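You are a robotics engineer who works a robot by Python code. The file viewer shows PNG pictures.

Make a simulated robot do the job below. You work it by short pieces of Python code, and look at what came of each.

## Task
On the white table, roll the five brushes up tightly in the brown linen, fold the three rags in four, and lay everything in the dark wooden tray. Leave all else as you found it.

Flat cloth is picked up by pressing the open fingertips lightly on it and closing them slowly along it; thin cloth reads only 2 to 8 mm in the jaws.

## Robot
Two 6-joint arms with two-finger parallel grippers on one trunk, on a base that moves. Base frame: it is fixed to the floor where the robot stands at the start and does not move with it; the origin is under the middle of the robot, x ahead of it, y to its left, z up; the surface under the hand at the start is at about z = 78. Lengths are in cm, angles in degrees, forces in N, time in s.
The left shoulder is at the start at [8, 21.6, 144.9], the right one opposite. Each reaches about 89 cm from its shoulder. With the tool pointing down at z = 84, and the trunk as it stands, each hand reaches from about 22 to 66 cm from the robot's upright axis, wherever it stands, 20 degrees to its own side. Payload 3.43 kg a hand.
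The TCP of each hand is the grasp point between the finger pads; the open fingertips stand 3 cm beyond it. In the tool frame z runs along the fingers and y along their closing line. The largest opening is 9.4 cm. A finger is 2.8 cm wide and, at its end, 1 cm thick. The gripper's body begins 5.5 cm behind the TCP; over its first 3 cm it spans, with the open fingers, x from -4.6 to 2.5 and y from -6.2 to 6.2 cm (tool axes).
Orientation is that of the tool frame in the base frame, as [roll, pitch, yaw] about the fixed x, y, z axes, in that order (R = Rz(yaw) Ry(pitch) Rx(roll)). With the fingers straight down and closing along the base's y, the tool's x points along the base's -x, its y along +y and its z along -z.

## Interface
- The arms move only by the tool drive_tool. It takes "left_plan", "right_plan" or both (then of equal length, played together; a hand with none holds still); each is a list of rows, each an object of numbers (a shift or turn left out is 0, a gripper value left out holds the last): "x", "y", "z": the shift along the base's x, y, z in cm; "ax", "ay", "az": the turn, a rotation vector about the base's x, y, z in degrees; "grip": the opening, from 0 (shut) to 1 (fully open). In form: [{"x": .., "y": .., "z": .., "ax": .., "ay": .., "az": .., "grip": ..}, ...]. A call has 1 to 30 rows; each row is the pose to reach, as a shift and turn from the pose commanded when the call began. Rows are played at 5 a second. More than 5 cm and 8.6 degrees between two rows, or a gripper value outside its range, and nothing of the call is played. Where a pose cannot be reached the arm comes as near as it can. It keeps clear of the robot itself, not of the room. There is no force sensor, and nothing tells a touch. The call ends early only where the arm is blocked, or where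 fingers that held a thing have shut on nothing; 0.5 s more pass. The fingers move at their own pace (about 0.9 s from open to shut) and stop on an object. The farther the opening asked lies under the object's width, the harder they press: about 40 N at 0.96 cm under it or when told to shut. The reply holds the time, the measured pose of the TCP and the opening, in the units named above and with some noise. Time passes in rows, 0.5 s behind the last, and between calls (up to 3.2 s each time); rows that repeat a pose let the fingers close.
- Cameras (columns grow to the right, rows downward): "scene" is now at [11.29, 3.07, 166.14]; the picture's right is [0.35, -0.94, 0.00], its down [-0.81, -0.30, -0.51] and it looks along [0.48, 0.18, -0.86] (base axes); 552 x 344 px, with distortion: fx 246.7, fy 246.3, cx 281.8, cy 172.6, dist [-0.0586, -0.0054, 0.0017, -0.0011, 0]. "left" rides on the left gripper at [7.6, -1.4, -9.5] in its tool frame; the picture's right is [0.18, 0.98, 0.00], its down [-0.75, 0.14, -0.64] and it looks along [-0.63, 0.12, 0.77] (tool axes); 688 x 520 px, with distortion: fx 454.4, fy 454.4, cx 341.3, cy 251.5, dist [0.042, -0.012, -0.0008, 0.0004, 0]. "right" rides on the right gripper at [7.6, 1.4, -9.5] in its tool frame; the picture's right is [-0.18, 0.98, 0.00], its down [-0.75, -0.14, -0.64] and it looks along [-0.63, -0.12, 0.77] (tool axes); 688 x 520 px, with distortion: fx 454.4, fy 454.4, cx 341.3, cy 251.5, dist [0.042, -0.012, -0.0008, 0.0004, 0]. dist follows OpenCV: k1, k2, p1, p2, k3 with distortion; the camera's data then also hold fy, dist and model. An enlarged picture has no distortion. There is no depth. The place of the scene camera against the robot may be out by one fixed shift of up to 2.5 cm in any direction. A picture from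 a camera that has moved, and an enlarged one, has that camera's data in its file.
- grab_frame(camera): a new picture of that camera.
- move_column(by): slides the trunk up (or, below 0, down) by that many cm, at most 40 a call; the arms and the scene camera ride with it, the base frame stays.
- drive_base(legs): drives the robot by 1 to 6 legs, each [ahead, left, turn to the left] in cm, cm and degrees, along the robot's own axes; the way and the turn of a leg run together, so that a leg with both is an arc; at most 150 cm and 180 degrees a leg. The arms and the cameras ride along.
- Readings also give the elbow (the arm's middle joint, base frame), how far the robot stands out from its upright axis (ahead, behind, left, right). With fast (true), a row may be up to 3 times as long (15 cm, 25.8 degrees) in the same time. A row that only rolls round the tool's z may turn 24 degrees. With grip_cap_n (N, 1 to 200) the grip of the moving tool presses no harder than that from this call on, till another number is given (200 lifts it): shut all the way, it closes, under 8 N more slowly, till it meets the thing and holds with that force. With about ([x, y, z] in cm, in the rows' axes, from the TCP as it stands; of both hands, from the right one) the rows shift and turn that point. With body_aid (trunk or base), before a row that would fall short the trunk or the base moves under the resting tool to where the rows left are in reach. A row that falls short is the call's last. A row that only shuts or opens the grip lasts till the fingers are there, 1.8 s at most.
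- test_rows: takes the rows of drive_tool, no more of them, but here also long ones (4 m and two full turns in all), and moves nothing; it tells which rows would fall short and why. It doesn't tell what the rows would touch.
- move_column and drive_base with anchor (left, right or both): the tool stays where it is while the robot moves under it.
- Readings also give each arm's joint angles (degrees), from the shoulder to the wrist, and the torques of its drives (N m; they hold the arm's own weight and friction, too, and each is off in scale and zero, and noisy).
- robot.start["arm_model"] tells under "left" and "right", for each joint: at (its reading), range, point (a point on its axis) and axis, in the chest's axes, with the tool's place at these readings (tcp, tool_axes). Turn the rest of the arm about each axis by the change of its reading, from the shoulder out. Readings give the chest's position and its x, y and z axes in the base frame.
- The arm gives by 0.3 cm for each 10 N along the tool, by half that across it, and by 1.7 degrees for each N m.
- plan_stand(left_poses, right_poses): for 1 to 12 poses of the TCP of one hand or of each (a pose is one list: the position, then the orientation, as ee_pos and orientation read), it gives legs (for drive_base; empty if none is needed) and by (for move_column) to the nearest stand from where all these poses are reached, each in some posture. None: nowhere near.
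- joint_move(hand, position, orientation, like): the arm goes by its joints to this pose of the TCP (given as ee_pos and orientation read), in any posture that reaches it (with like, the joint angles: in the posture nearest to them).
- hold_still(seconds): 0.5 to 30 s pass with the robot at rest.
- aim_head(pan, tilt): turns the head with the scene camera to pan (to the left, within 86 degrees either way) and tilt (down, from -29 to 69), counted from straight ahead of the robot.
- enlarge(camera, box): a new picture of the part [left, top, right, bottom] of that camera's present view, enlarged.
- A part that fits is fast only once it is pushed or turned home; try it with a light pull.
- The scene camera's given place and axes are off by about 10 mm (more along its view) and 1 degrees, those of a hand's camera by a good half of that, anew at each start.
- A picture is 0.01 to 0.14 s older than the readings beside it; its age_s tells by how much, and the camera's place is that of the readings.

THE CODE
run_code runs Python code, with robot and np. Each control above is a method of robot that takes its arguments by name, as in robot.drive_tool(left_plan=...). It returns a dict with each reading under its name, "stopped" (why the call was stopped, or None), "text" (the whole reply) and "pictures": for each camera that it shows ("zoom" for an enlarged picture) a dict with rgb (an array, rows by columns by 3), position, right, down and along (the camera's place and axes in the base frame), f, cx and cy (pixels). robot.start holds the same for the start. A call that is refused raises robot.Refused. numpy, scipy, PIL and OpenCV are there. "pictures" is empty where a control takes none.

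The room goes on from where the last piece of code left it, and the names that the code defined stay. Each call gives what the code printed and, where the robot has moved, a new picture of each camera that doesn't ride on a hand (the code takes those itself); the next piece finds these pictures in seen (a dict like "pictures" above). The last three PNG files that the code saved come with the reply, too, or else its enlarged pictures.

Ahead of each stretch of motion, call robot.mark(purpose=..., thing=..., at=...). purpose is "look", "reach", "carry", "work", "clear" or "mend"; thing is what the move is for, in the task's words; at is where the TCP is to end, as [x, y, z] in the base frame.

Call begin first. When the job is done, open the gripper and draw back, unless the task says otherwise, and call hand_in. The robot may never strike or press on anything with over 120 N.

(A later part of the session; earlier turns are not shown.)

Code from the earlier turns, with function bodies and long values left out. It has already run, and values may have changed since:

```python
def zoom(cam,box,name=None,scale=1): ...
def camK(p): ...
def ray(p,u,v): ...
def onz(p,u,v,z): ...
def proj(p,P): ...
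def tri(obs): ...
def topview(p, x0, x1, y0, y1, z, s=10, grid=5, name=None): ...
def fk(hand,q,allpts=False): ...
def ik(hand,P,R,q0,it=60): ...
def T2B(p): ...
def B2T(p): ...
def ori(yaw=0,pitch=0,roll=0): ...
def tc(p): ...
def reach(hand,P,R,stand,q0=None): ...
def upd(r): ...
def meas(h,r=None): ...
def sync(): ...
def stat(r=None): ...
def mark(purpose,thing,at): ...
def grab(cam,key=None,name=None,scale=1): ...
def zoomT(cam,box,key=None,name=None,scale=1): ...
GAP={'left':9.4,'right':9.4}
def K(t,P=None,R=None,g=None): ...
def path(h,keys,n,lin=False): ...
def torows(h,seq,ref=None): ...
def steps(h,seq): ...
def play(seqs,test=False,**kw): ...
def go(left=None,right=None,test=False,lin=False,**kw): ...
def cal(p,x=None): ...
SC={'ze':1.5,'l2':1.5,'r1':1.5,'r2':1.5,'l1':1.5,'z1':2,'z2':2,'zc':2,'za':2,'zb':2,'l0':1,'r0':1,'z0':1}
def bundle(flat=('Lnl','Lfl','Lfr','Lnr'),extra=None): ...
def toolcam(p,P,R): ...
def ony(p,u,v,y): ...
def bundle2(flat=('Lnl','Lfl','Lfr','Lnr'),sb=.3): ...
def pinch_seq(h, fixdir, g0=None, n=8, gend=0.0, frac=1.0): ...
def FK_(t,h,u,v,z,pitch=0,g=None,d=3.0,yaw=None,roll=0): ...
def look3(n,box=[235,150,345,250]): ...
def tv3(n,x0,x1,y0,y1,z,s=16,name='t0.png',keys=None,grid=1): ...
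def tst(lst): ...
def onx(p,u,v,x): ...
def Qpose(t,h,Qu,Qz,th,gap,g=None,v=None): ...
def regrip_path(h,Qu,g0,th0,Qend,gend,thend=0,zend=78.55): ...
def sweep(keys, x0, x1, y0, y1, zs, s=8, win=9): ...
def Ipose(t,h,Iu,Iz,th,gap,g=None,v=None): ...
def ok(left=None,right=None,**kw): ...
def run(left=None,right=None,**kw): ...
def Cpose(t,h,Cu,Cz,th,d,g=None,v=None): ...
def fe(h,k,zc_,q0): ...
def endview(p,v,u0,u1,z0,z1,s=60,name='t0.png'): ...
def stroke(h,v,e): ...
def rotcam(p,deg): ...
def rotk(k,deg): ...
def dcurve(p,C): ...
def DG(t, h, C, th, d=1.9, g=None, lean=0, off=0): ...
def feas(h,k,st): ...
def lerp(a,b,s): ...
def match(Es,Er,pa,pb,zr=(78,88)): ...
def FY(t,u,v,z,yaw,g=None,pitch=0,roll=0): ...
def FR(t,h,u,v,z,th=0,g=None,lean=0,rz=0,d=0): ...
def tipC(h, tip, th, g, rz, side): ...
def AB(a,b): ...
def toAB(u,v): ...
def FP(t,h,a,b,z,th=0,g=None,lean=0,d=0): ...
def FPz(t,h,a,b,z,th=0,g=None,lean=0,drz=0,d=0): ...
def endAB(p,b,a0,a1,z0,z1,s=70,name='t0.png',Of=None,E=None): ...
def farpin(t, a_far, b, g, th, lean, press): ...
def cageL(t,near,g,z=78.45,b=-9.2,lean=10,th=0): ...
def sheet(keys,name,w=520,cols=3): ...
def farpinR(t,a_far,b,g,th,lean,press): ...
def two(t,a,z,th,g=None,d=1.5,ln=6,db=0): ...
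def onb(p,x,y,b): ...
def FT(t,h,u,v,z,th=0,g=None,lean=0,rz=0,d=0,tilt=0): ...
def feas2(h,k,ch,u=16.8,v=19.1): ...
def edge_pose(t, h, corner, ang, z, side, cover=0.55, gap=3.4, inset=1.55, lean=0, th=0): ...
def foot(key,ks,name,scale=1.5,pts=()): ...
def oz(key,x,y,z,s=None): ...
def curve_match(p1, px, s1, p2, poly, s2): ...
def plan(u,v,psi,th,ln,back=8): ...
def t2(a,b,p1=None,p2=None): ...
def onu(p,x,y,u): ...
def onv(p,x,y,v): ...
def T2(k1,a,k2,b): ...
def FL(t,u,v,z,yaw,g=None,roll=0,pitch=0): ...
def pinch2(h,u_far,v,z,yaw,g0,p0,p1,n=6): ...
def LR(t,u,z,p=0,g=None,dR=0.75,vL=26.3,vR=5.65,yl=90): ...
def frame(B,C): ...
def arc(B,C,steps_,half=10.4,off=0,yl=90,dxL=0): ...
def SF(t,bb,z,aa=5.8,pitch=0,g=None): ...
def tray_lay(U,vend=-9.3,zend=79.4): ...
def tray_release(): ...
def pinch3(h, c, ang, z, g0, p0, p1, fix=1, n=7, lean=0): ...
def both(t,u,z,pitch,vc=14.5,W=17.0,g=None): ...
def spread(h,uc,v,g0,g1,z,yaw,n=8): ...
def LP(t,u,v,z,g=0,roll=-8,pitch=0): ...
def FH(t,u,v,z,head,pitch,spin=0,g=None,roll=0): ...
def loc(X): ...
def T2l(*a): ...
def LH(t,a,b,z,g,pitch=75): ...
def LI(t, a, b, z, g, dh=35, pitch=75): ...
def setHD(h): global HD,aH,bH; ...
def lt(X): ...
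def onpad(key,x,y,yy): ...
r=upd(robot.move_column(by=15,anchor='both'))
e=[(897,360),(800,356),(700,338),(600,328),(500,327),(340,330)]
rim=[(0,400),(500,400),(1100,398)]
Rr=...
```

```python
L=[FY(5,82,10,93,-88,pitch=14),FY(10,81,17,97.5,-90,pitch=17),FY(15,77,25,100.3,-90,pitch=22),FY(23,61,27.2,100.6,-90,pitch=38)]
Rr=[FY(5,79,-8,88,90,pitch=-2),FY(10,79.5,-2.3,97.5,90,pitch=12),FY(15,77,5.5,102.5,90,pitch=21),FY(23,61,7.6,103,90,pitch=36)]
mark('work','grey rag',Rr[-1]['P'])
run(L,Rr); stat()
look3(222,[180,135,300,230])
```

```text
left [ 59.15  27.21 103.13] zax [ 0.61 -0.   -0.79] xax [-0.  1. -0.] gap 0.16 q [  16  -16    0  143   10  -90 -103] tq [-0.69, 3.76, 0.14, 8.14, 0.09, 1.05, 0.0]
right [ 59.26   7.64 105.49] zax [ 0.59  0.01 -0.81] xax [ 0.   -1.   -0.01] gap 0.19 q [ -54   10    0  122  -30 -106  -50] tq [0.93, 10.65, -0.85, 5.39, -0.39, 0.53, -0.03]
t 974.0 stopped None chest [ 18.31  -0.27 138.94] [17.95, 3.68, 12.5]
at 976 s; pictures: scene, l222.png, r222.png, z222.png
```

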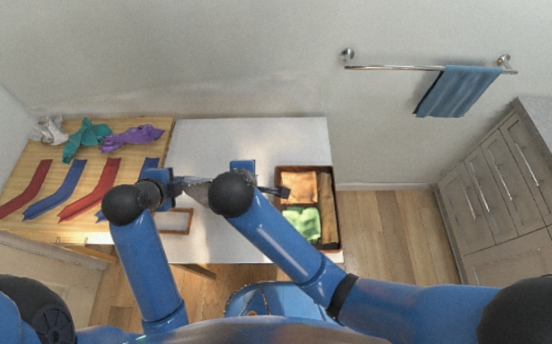

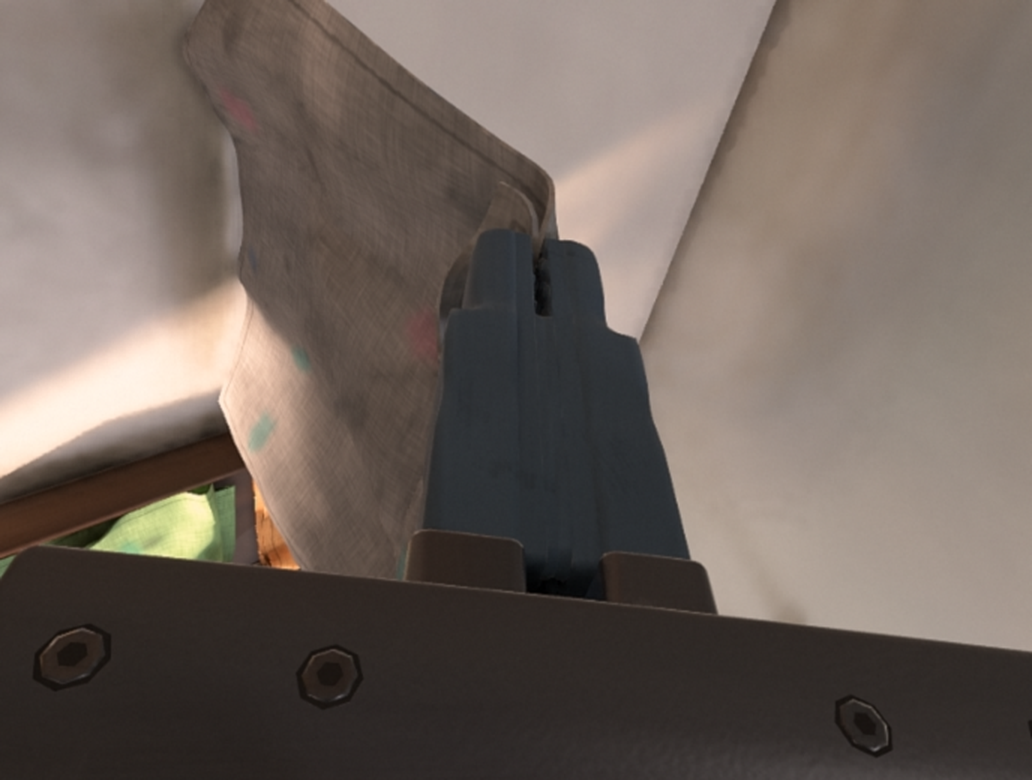

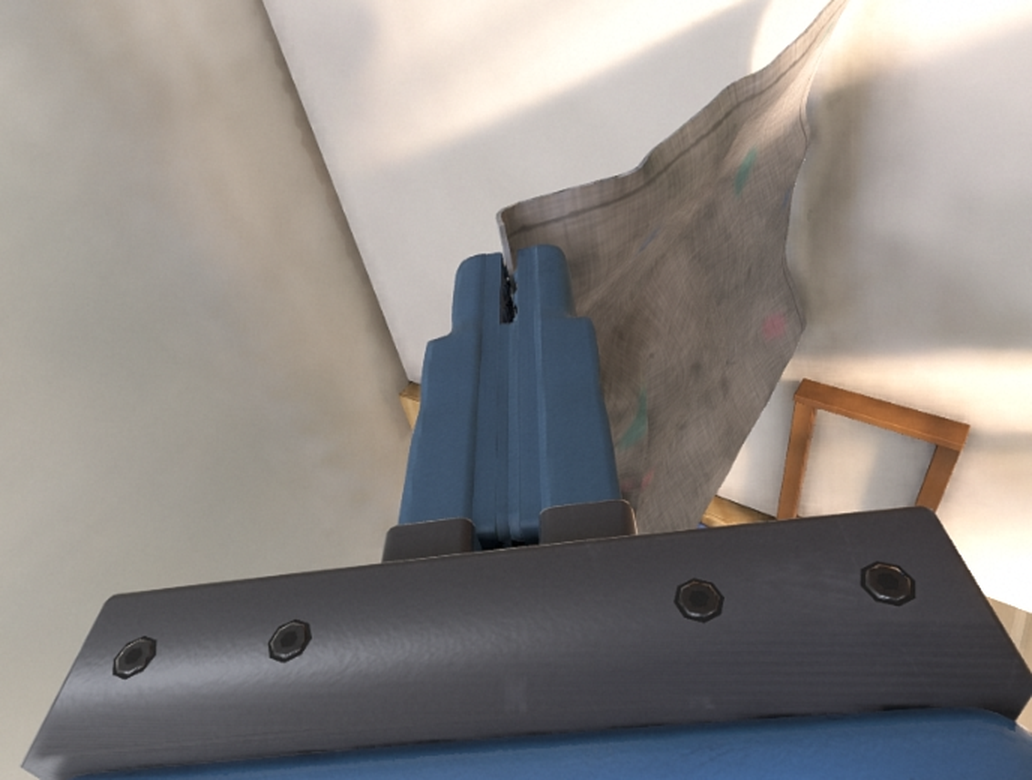

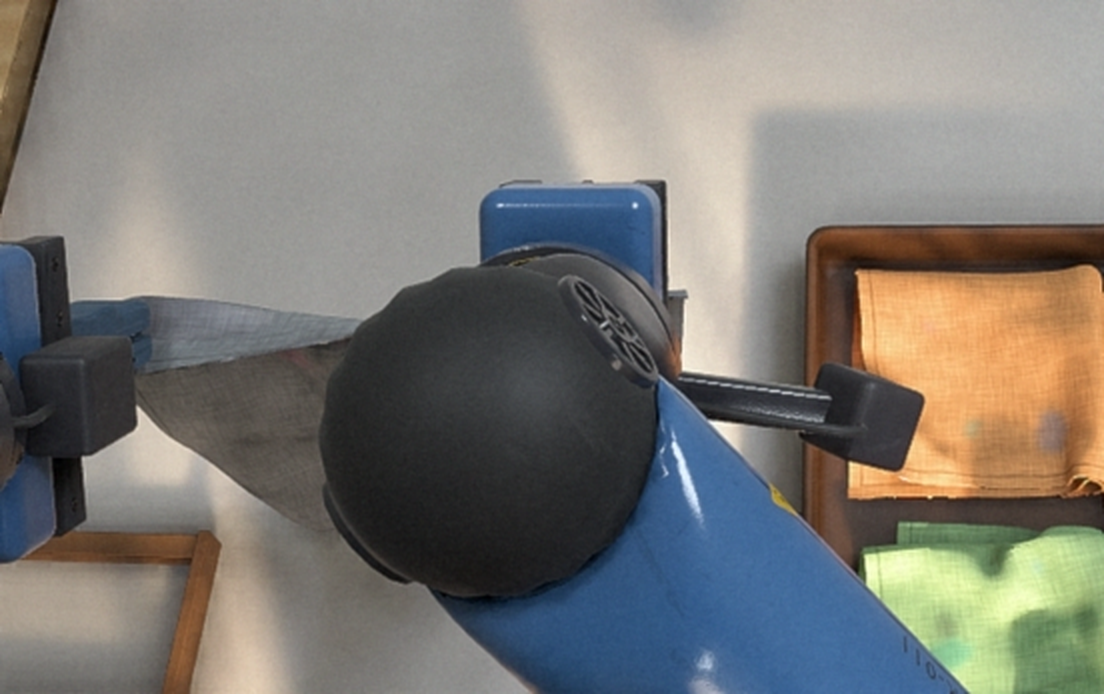

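```python
zoomT('left',[80,0,330,200],'lz222','lz222.png',1.5); SC['lz222']=1.5
zoomT('right',[420,120,620,370],'rz222','rz222.png',1.5); SC['rz222']=1.5
print('C',T2('l222',(222,400),'r222',(850,-5)))
print('pink',T2('l222',(237,108),'r222',(776,325)))
print('corner?',T2('l222',(187,45),'r222',(805,325)), T2('l222',(243,275),'r222',(805,150)))
print('left edge',[onu(cal('r222'),x/1.5,y/1.5,61) for x,y in [(805,325),(760,410),(700,520)]])
```

```text
C (array([60.59,  7.53, 81.05]), [0.15, 0.15])
pink (array([61.95, 23.46, 82.13]), [0.2, 0.2])
corner? (array([61.1 , 24.93, 79.71]), [0.21, 0.21]) (array([62.21, 14.44, 80.08]), [0.42, 0.42])
left edge [array([61.  , 25.23, 79.26]), array([61.  , 26.15, 86.05]), array([61.  , 26.84, 93.68])]
at 976 s; pictures: lz222.png, rz222.png
```

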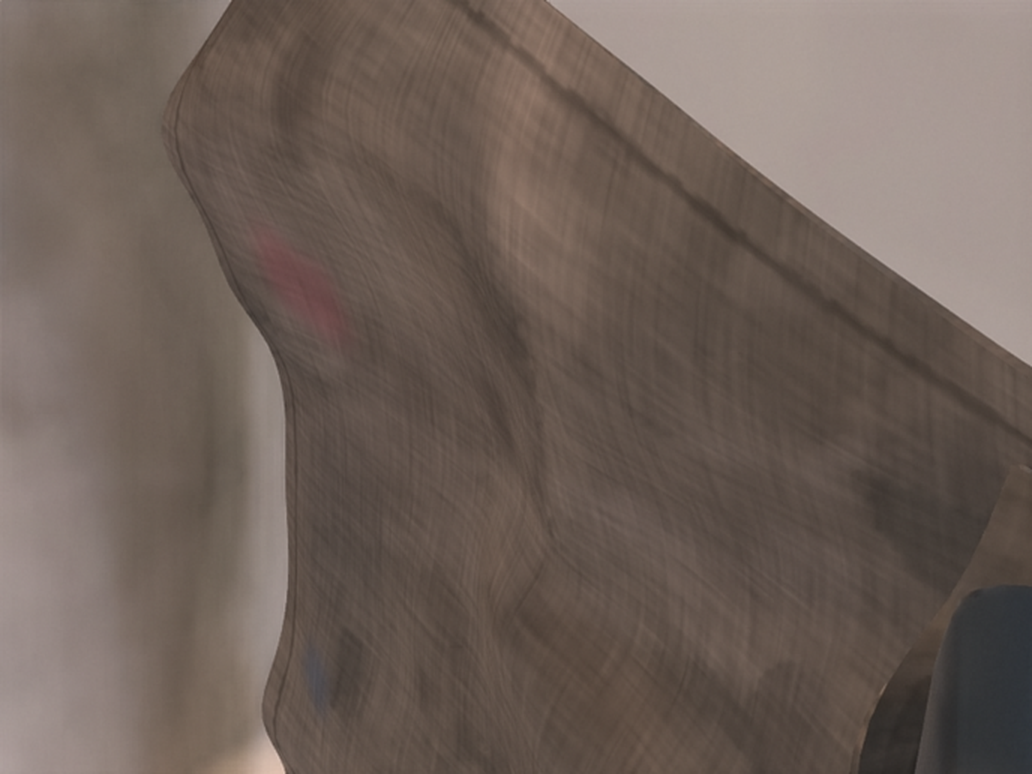

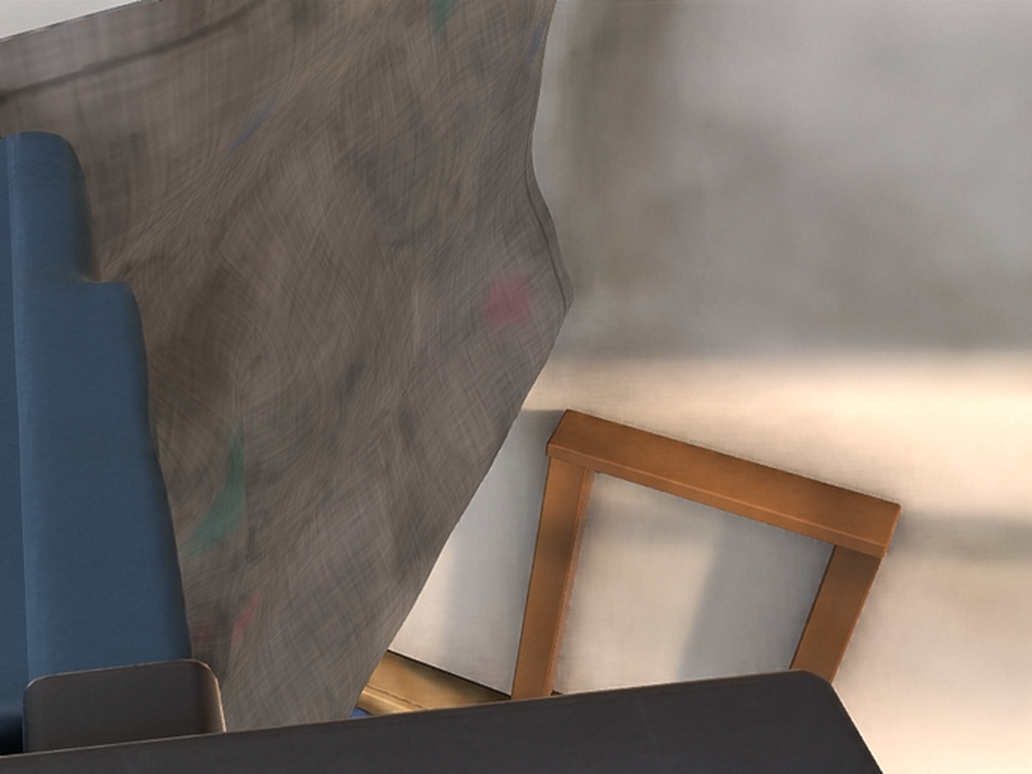

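```python
def two(t,u,dv,z,p,du,dz): return FY(t,u,27.3+dv,z,-90,pitch=p),FY(t,u+du,7.6+dv,z+dz,90,pitch=p)
ks=[two(4,63,4.6,100.4,36,0,1.8),two(7,65,3.4,98.4,34,0.2,1.7),two(10,68,1.5,96.1,31,0.5,1.5),two(13,71.5,0.4,93.2,28,0.9,1.3),two(17,76,0,89.3,24,1.3,0.9),two(22,80.5,0,84.8,20,1.8,0.5)]
L=[k[0] for k in ks]; Rr=[k[1] for k in ks]
mark('work','grey rag',Rr[-1]['P'])
run(L,Rr); stat()
look3(223,[175,120,285,210])
```

```text
left [79.57 27.36 87.77] zax [ 0.34 -0.   -0.94] xax [-0.01  1.   -0.  ] gap 0.16 q [  8  18   0  81   3 -79 -97] tq [-0.45, 13.04, 0.29, 8.99, -0.01, 0.38, 0.04]
right [81.3   7.63 88.21] zax [ 0.34  0.   -0.94] xax [-0. -1. -0.] gap 0.19 q [-32  37   0  52 -11 -71 -56] tq [0.34, 17.92, -0.81, 6.71, -0.22, 0.19, 0.03]
t 981.2 stopped None chest [ 18.35  -0.26 138.94] [17.95, 3.68, 12.5]
at 981 s; pictures: scene, l223.png, r223.png, z223.png
```

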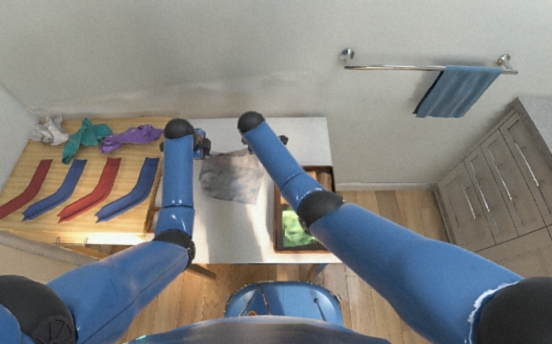

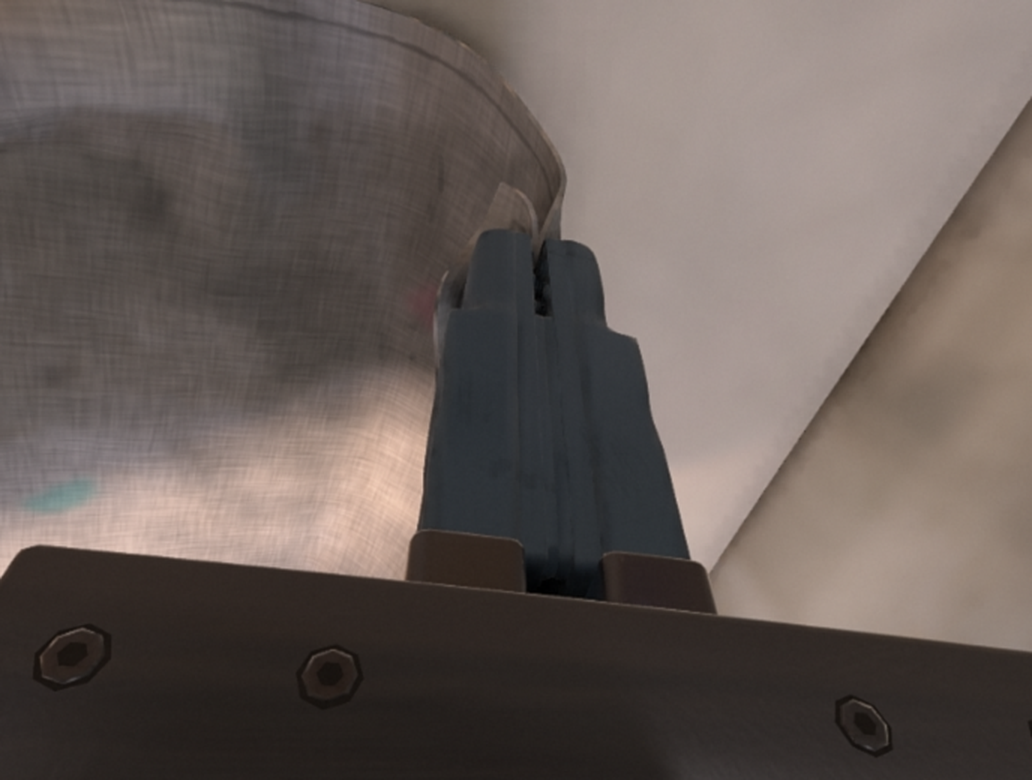

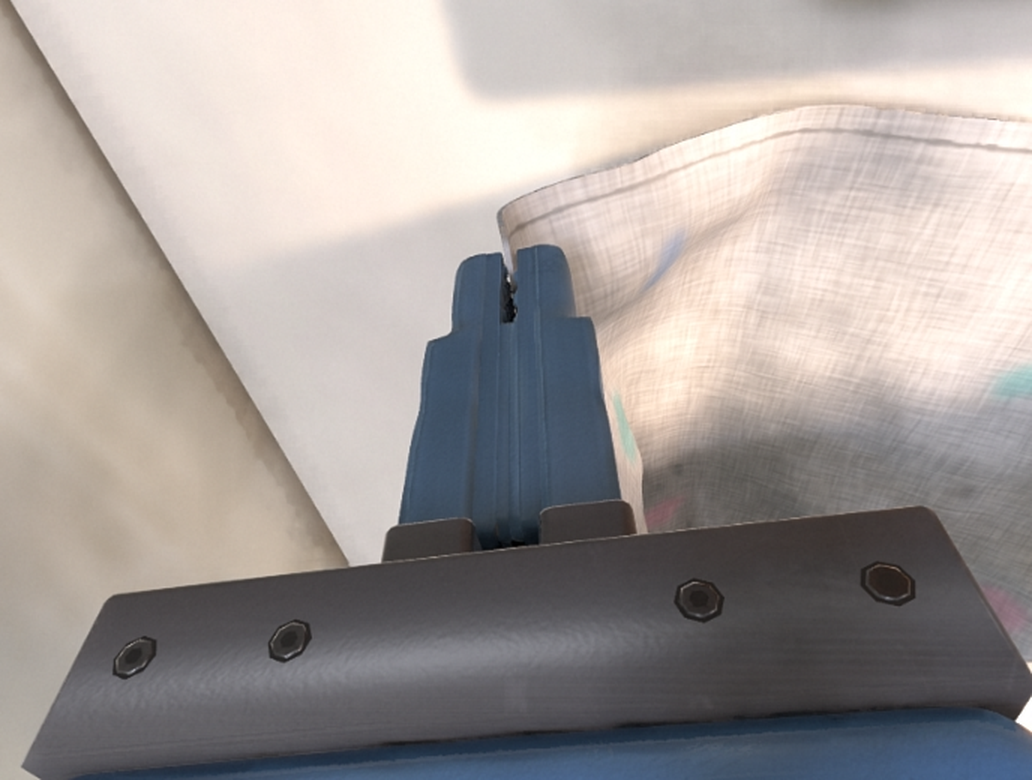

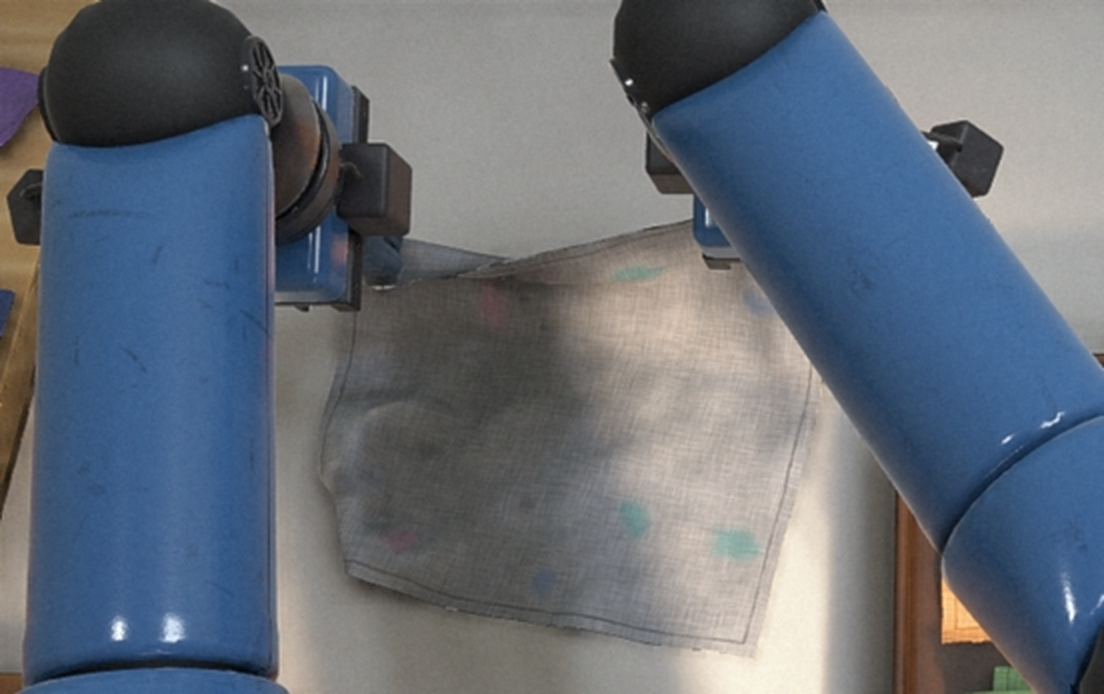

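```python
zoomT('scene',[190,165,235,205],'y223','y223.png',2); SC['y223']=2
for px in [(752,655),(600,630),(450,607),(348,572),(338,520),(322,480),(325,410),(345,330),(800,490),(820,400)]: print(px,oz('z223',*px,78.3))
```

```text
(752, 655) [62.53  8.92 78.3 ]
(600, 630) [63.78 16.03 78.3 ]
(450, 607) [64.95 23.15 78.3 ]
(348, 572) [66.74 28.2  78.3 ]
(338, 520) [69.46 29.11 78.3 ]
(322, 480) [71.6  30.23 78.3 ]
(325, 410) [75.48 30.71 78.3 ]
(345, 330) [80.1  30.45 78.3 ]
(800, 490) [70.99  7.04 78.3 ]
(820, 400) [75.95  6.25 78.3 ]
at 981 s; pictures: y223.png
```

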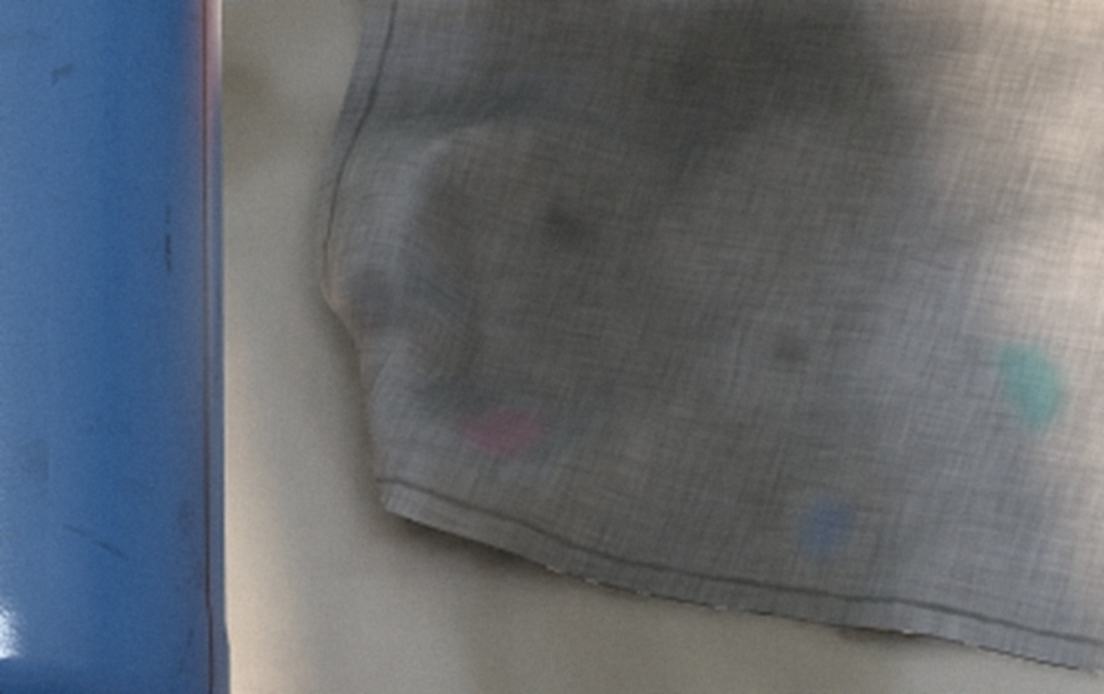

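```python
def two(t,u,dv,z,p,du,dz): return FY(t,u,26.8+dv,z,-90,pitch=p),FY(t,u+du,7.1+dv,z+dz,90,pitch=p)
ks=[two(5,77.5,0.4,92.5,21,1.0,1.2),two(11,75,0.3,100.8,24,0,2.0)]
L=[k[0] for k in ks]; Rr=[k[1] for k in ks]
mark('mend','grey rag',Rr[-1]['P'])
run(L,Rr); stat()
look3(224,[175,120,285,210])
```

```text
left [ 73.74  27.12 103.66] zax [ 0.41 -0.   -0.91] xax [ 0.  1. -0.] gap 0.16 q [   8   15    0  115    4 -106  -97] tq [-0.08, 12.47, 0.27, 7.57, 0.17, 0.53, -0.06]
right [ 73.78   7.43 105.64] zax [ 0.4   0.   -0.91] xax [-0. -1. -0.] gap 0.19 q [ -37   29    0   96  -14 -105  -60] tq [0.32, 16.38, -0.79, 5.56, -0.27, 0.33, 0.05]
t 983.8 stopped None chest [ 18.31  -0.27 138.94] [17.95, 3.68, 12.5]
at 986 s; pictures: scene, l224.png, r224.png, z224.png
```

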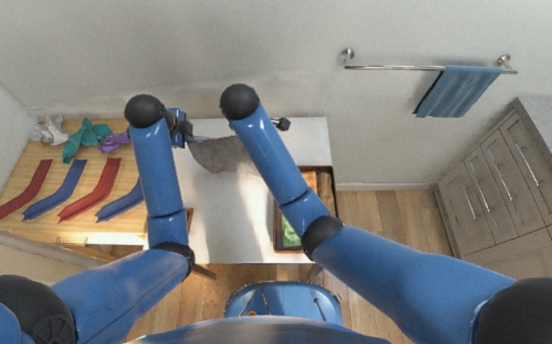

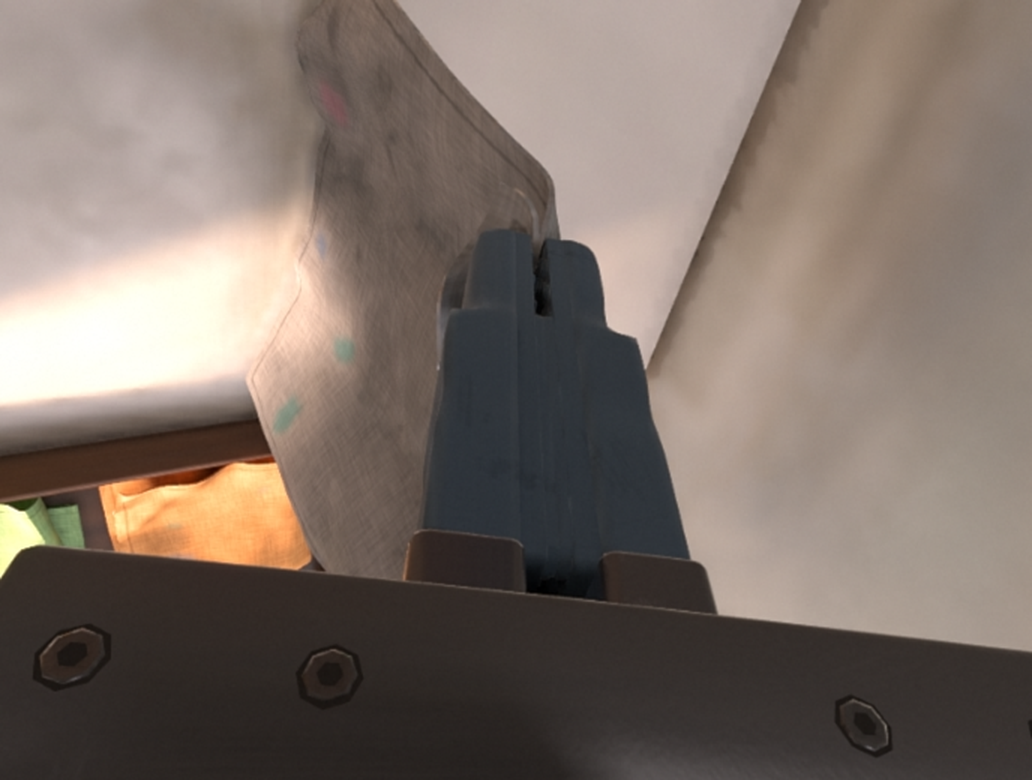

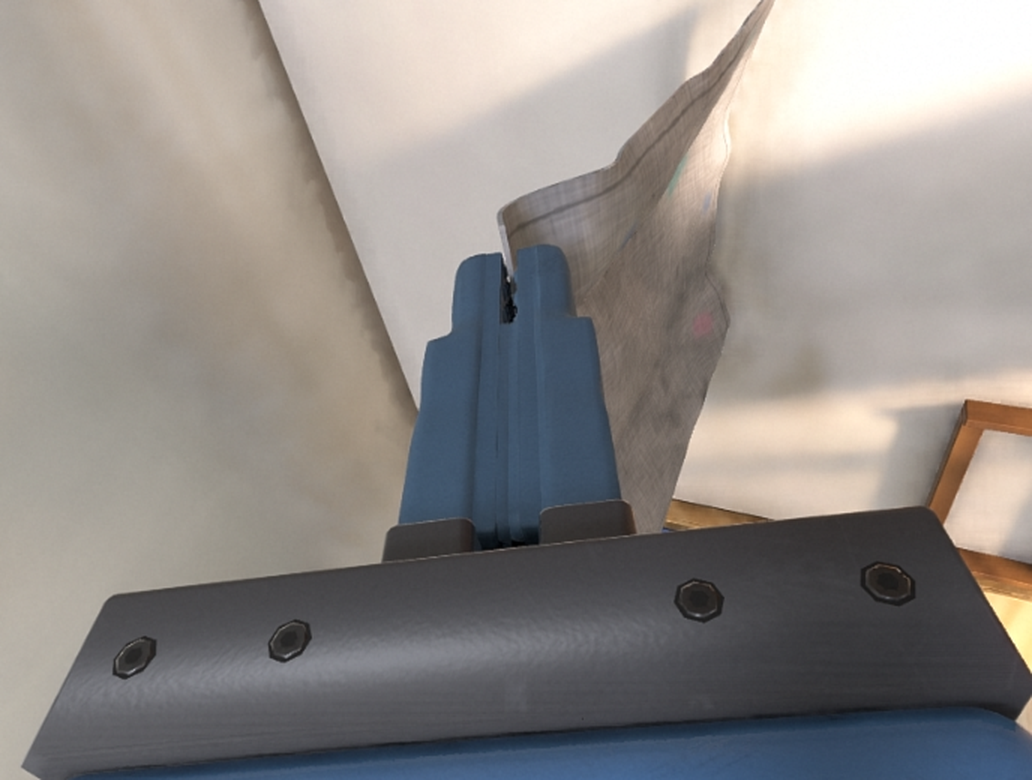

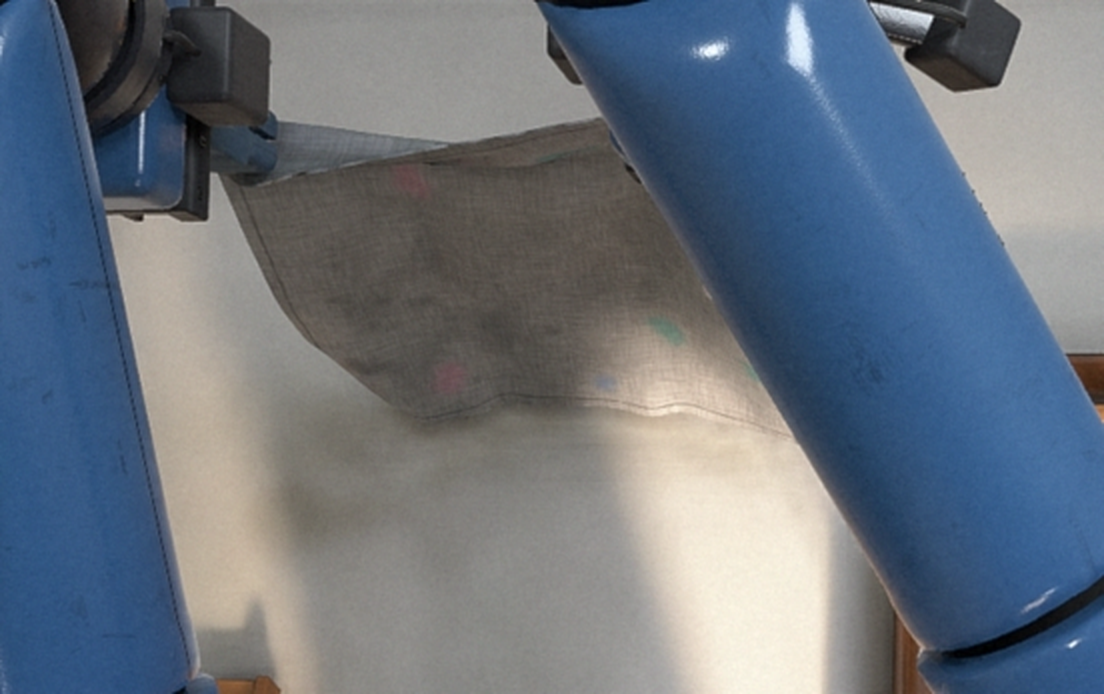

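```python
ks=[two(3,72.3,0.2,99.2,26,-0.2,1.9),two(6,69,0.1,97.2,27,-0.4,1.7),two(9,65.2,0,94.5,26,-0.8,1.4),two(13,60.5,0,90,22,-1.3,1.0),two(18,56,0,84.8,15,-1.9,0.5)]
L=[k[0] for k in ks]; Rr=[k[1] for k in ks]
mark('work','grey rag',Rr[-1]['P'])
run(L,Rr); stat()
look3(225,[165,150,285,245])
```

```text
left [55.17 26.82 87.85] zax [ 0.26  0.   -0.97] xax [-0.  1.  0.] gap 0.16 q [  13  -18    0  122    3  -90 -102] tq [-0.71, 3.91, 0.13, 8.19, 0.0, 0.38, 0.04]
right [53.27  7.15 88.28] zax [ 0.26 -0.   -0.96] xax [-0. -1.  0.] gap 0.19 q [-53   2   0 105 -12 -97 -39] tq [0.33, 8.16, -0.86, 6.51, -0.2, 0.1, 0.02]
t 990.8 stopped None chest [ 18.3   -0.28 138.94] [17.95, 3.68, 12.5]
at 991 s; pictures: scene, l225.png, r225.png, z225.png
```

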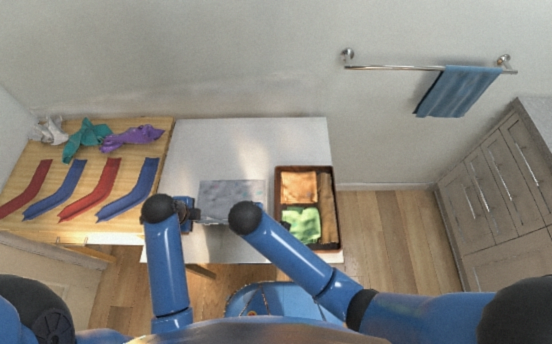

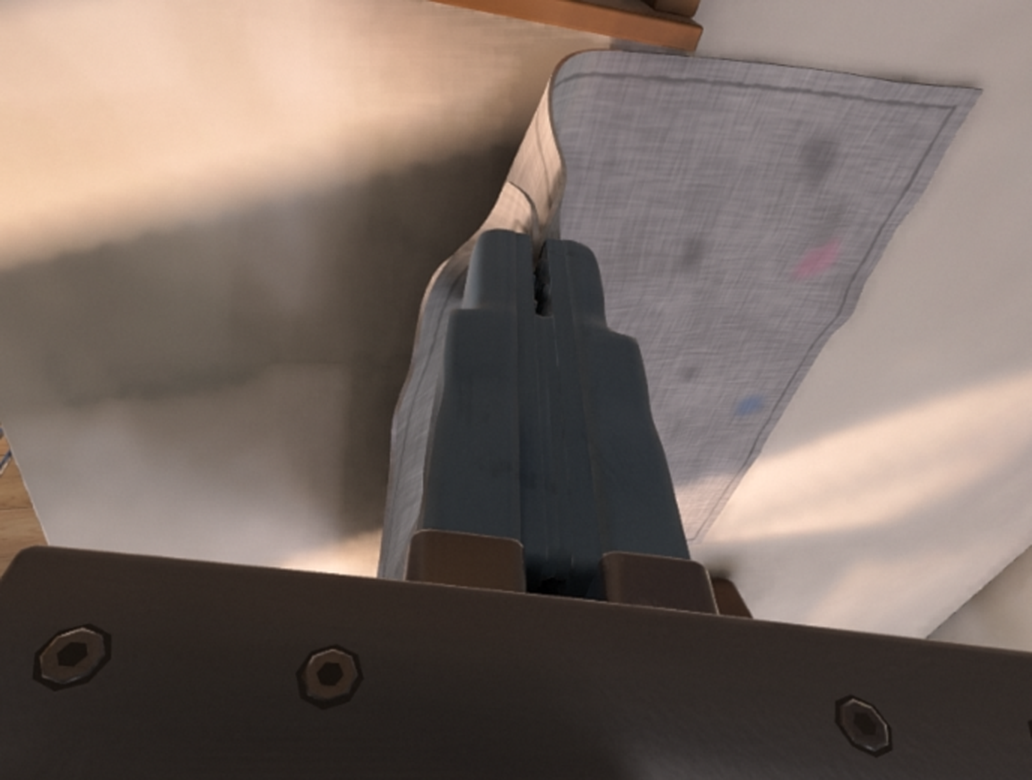

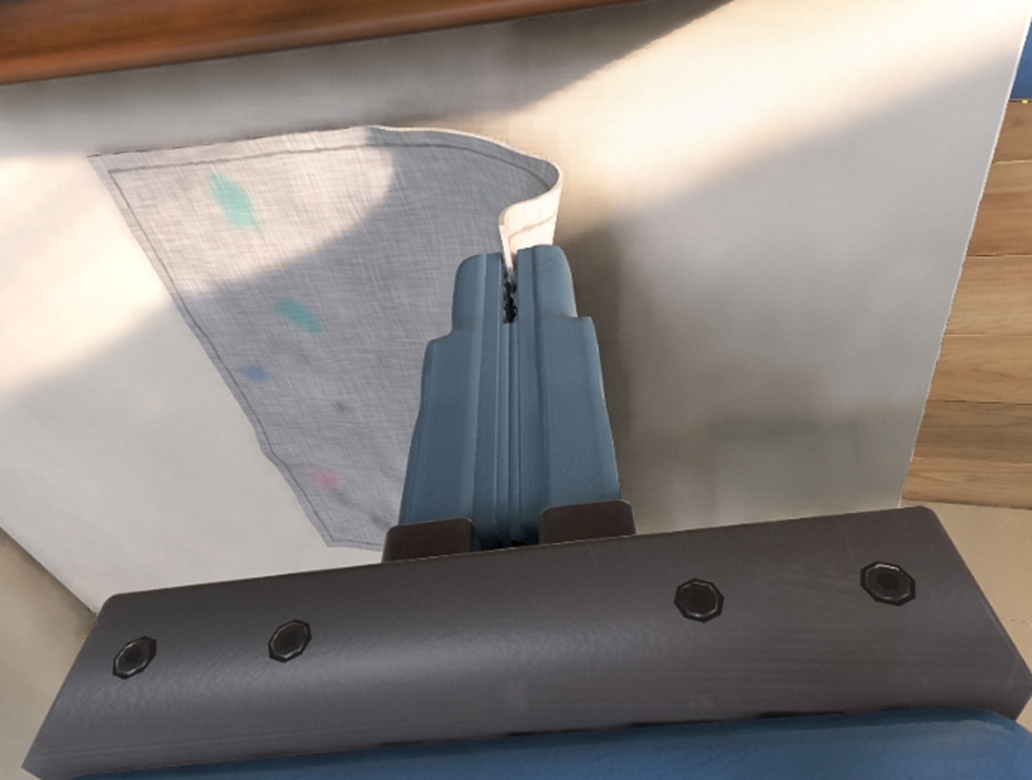

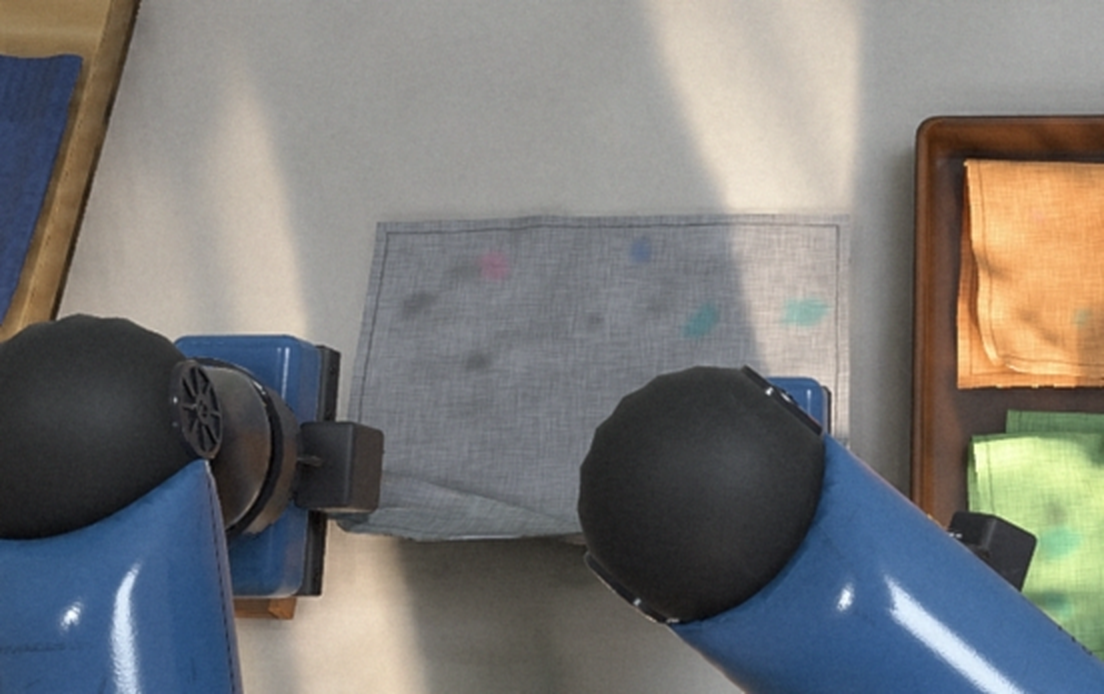

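```python
print('D',T2('l225',(982,90),'z225',(378,223)),oz('l225',982,90,78.2),oz('z225',378,223,78.2))
print('C',T2('r225',(88,156),'z225',(850,214)),oz('r225',88,156,78.2),oz('z225',850,214,78.2))
print([oz('l225',x,y,78.2).round(1) for x,y in [(800,67),(690,56),(610,50)]],[oz('r225',x,y,78.2).round(1) for x,y in [(230,140),(370,125),(450,130)]])
print('right corner in jaws',onv(cal('r225'),500/1.5,215/1.5,4.9), 'left tab',onv(cal('l225'),510/1.5,182/1.5,28.4))
```

```text
D (array([72.3 , 30.08, 78.22]), [0.02, 0.02]) [72.31 30.06 78.2 ] [72.33 30.1  78.2 ]
C (array([72.98,  5.83, 77.77]), [0.03, 0.03]) [72.45  5.69 78.2 ] [72.77  5.77 78.2 ]
[array([65.4, 30. , 78.2]), array([61.8, 29.9, 78.2]), array([59.5, 29.8, 78.2])] [array([66. ,  5.5, 78.2]), array([60.6,  5.4, 78.2]), array([58. ,  5.8, 78.2])]
right corner in jaws [54.09  4.9  85.46] left tab [55.71 28.4  83.19]
at 991 s; pictures: none, as the robot has not moved
```

```python
L=[FY(4,60.3,27.5,85.8,-90,pitch=8),FY(9,65.3,27.9,84.1,-90,pitch=0),FY(13,68.0,28.1,81.2,-90,pitch=-4),FY(17,69.0,28.1,78.9,-90,pitch=-4)]
Rr=[FY(4,60.2,7.5,87.9,90,pitch=8),FY(9,66.6,7.8,85.9,90,pitch=0),FY(13,70.2,7.9,82.0,90,pitch=-4),FY(17,71.5,7.9,79.1,90,pitch=-5)]
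mark('work','grey rag',Rr[-1]['P'])
run(L,Rr); stat()
look3(226,[175,150,285,235])
```

```text
left [69.23 28.13 82.04] zax [-0.06 -0.   -1.  ] xax [-0.  1. -0.] gap 0.16 q [  9  15   0  78   0 -96 -99] tq [-0.35, 12.21, 0.27, 8.16, -0.09, -0.08, 0.0]
right [71.75  7.87 82.15] zax [-0.08  0.   -1.  ] xax [-0. -1. -0.] gap 0.19 q [-32  38   0  40   3 -82 -58] tq [0.7, 18.33, -0.87, 5.45, -0.07, -0.14, -0.02]
t 994.6 stopped None chest [ 18.33  -0.28 138.94] [17.95, 3.68, 12.5]
at 995 s; pictures: scene, l226.png, r226.png, z226.png
```

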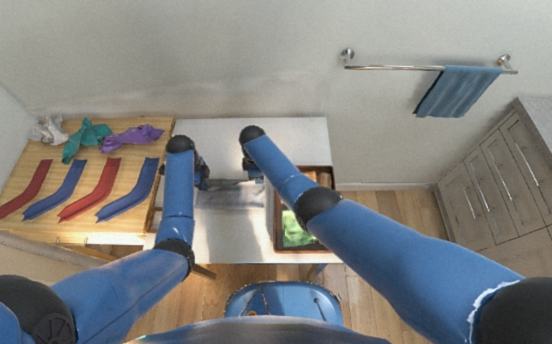

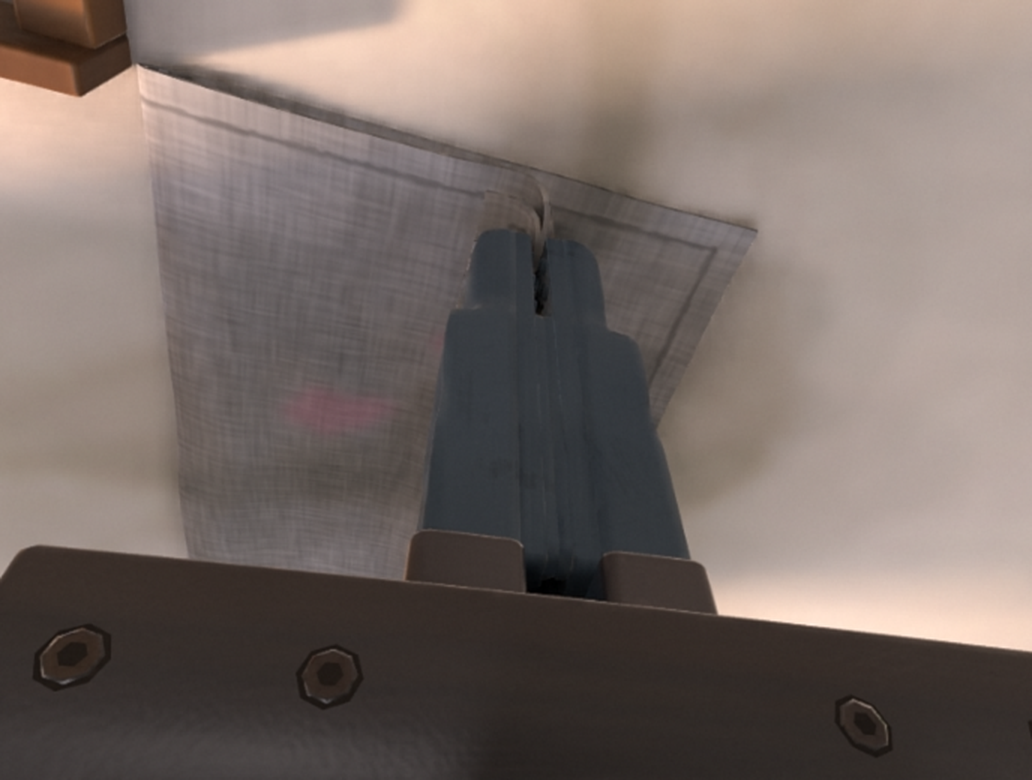

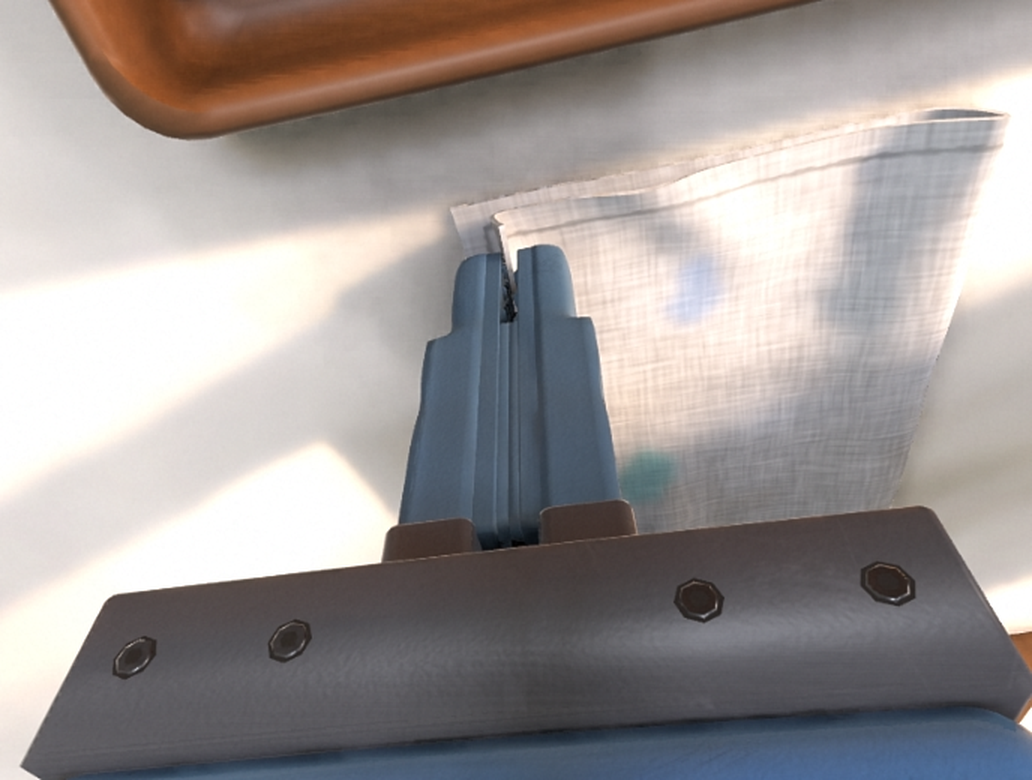

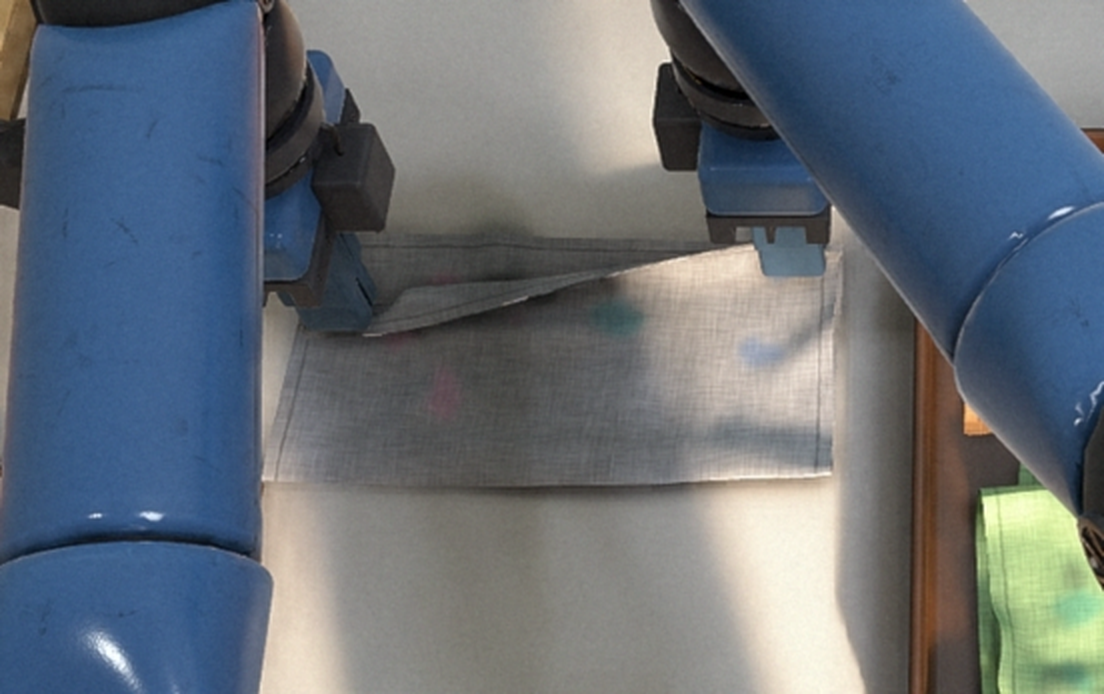

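```python
look3(227,[175,150,285,235]); stat()
```

```text
left [69.23 28.13 82.04] zax [-0.06 -0.   -1.  ] xax [-0.  1. -0.] gap 0.16 q [  9  15   0  78   0 -96 -99] tq [-0.35, 12.21, 0.27, 8.16, -0.09, -0.08, 0.0]
right [71.75  7.87 82.15] zax [-0.08  0.   -1.  ] xax [-0. -1. -0.] gap 0.19 q [-32  38   0  40   3 -82 -58] tq [0.7, 18.33, -0.87, 5.45, -0.07, -0.14, -0.02]
t 994.6 stopped None chest [ 18.33  -0.28 138.94] [17.95, 3.68, 12.5]
at 995 s; pictures: l227.png, r227.png, z227.png
```

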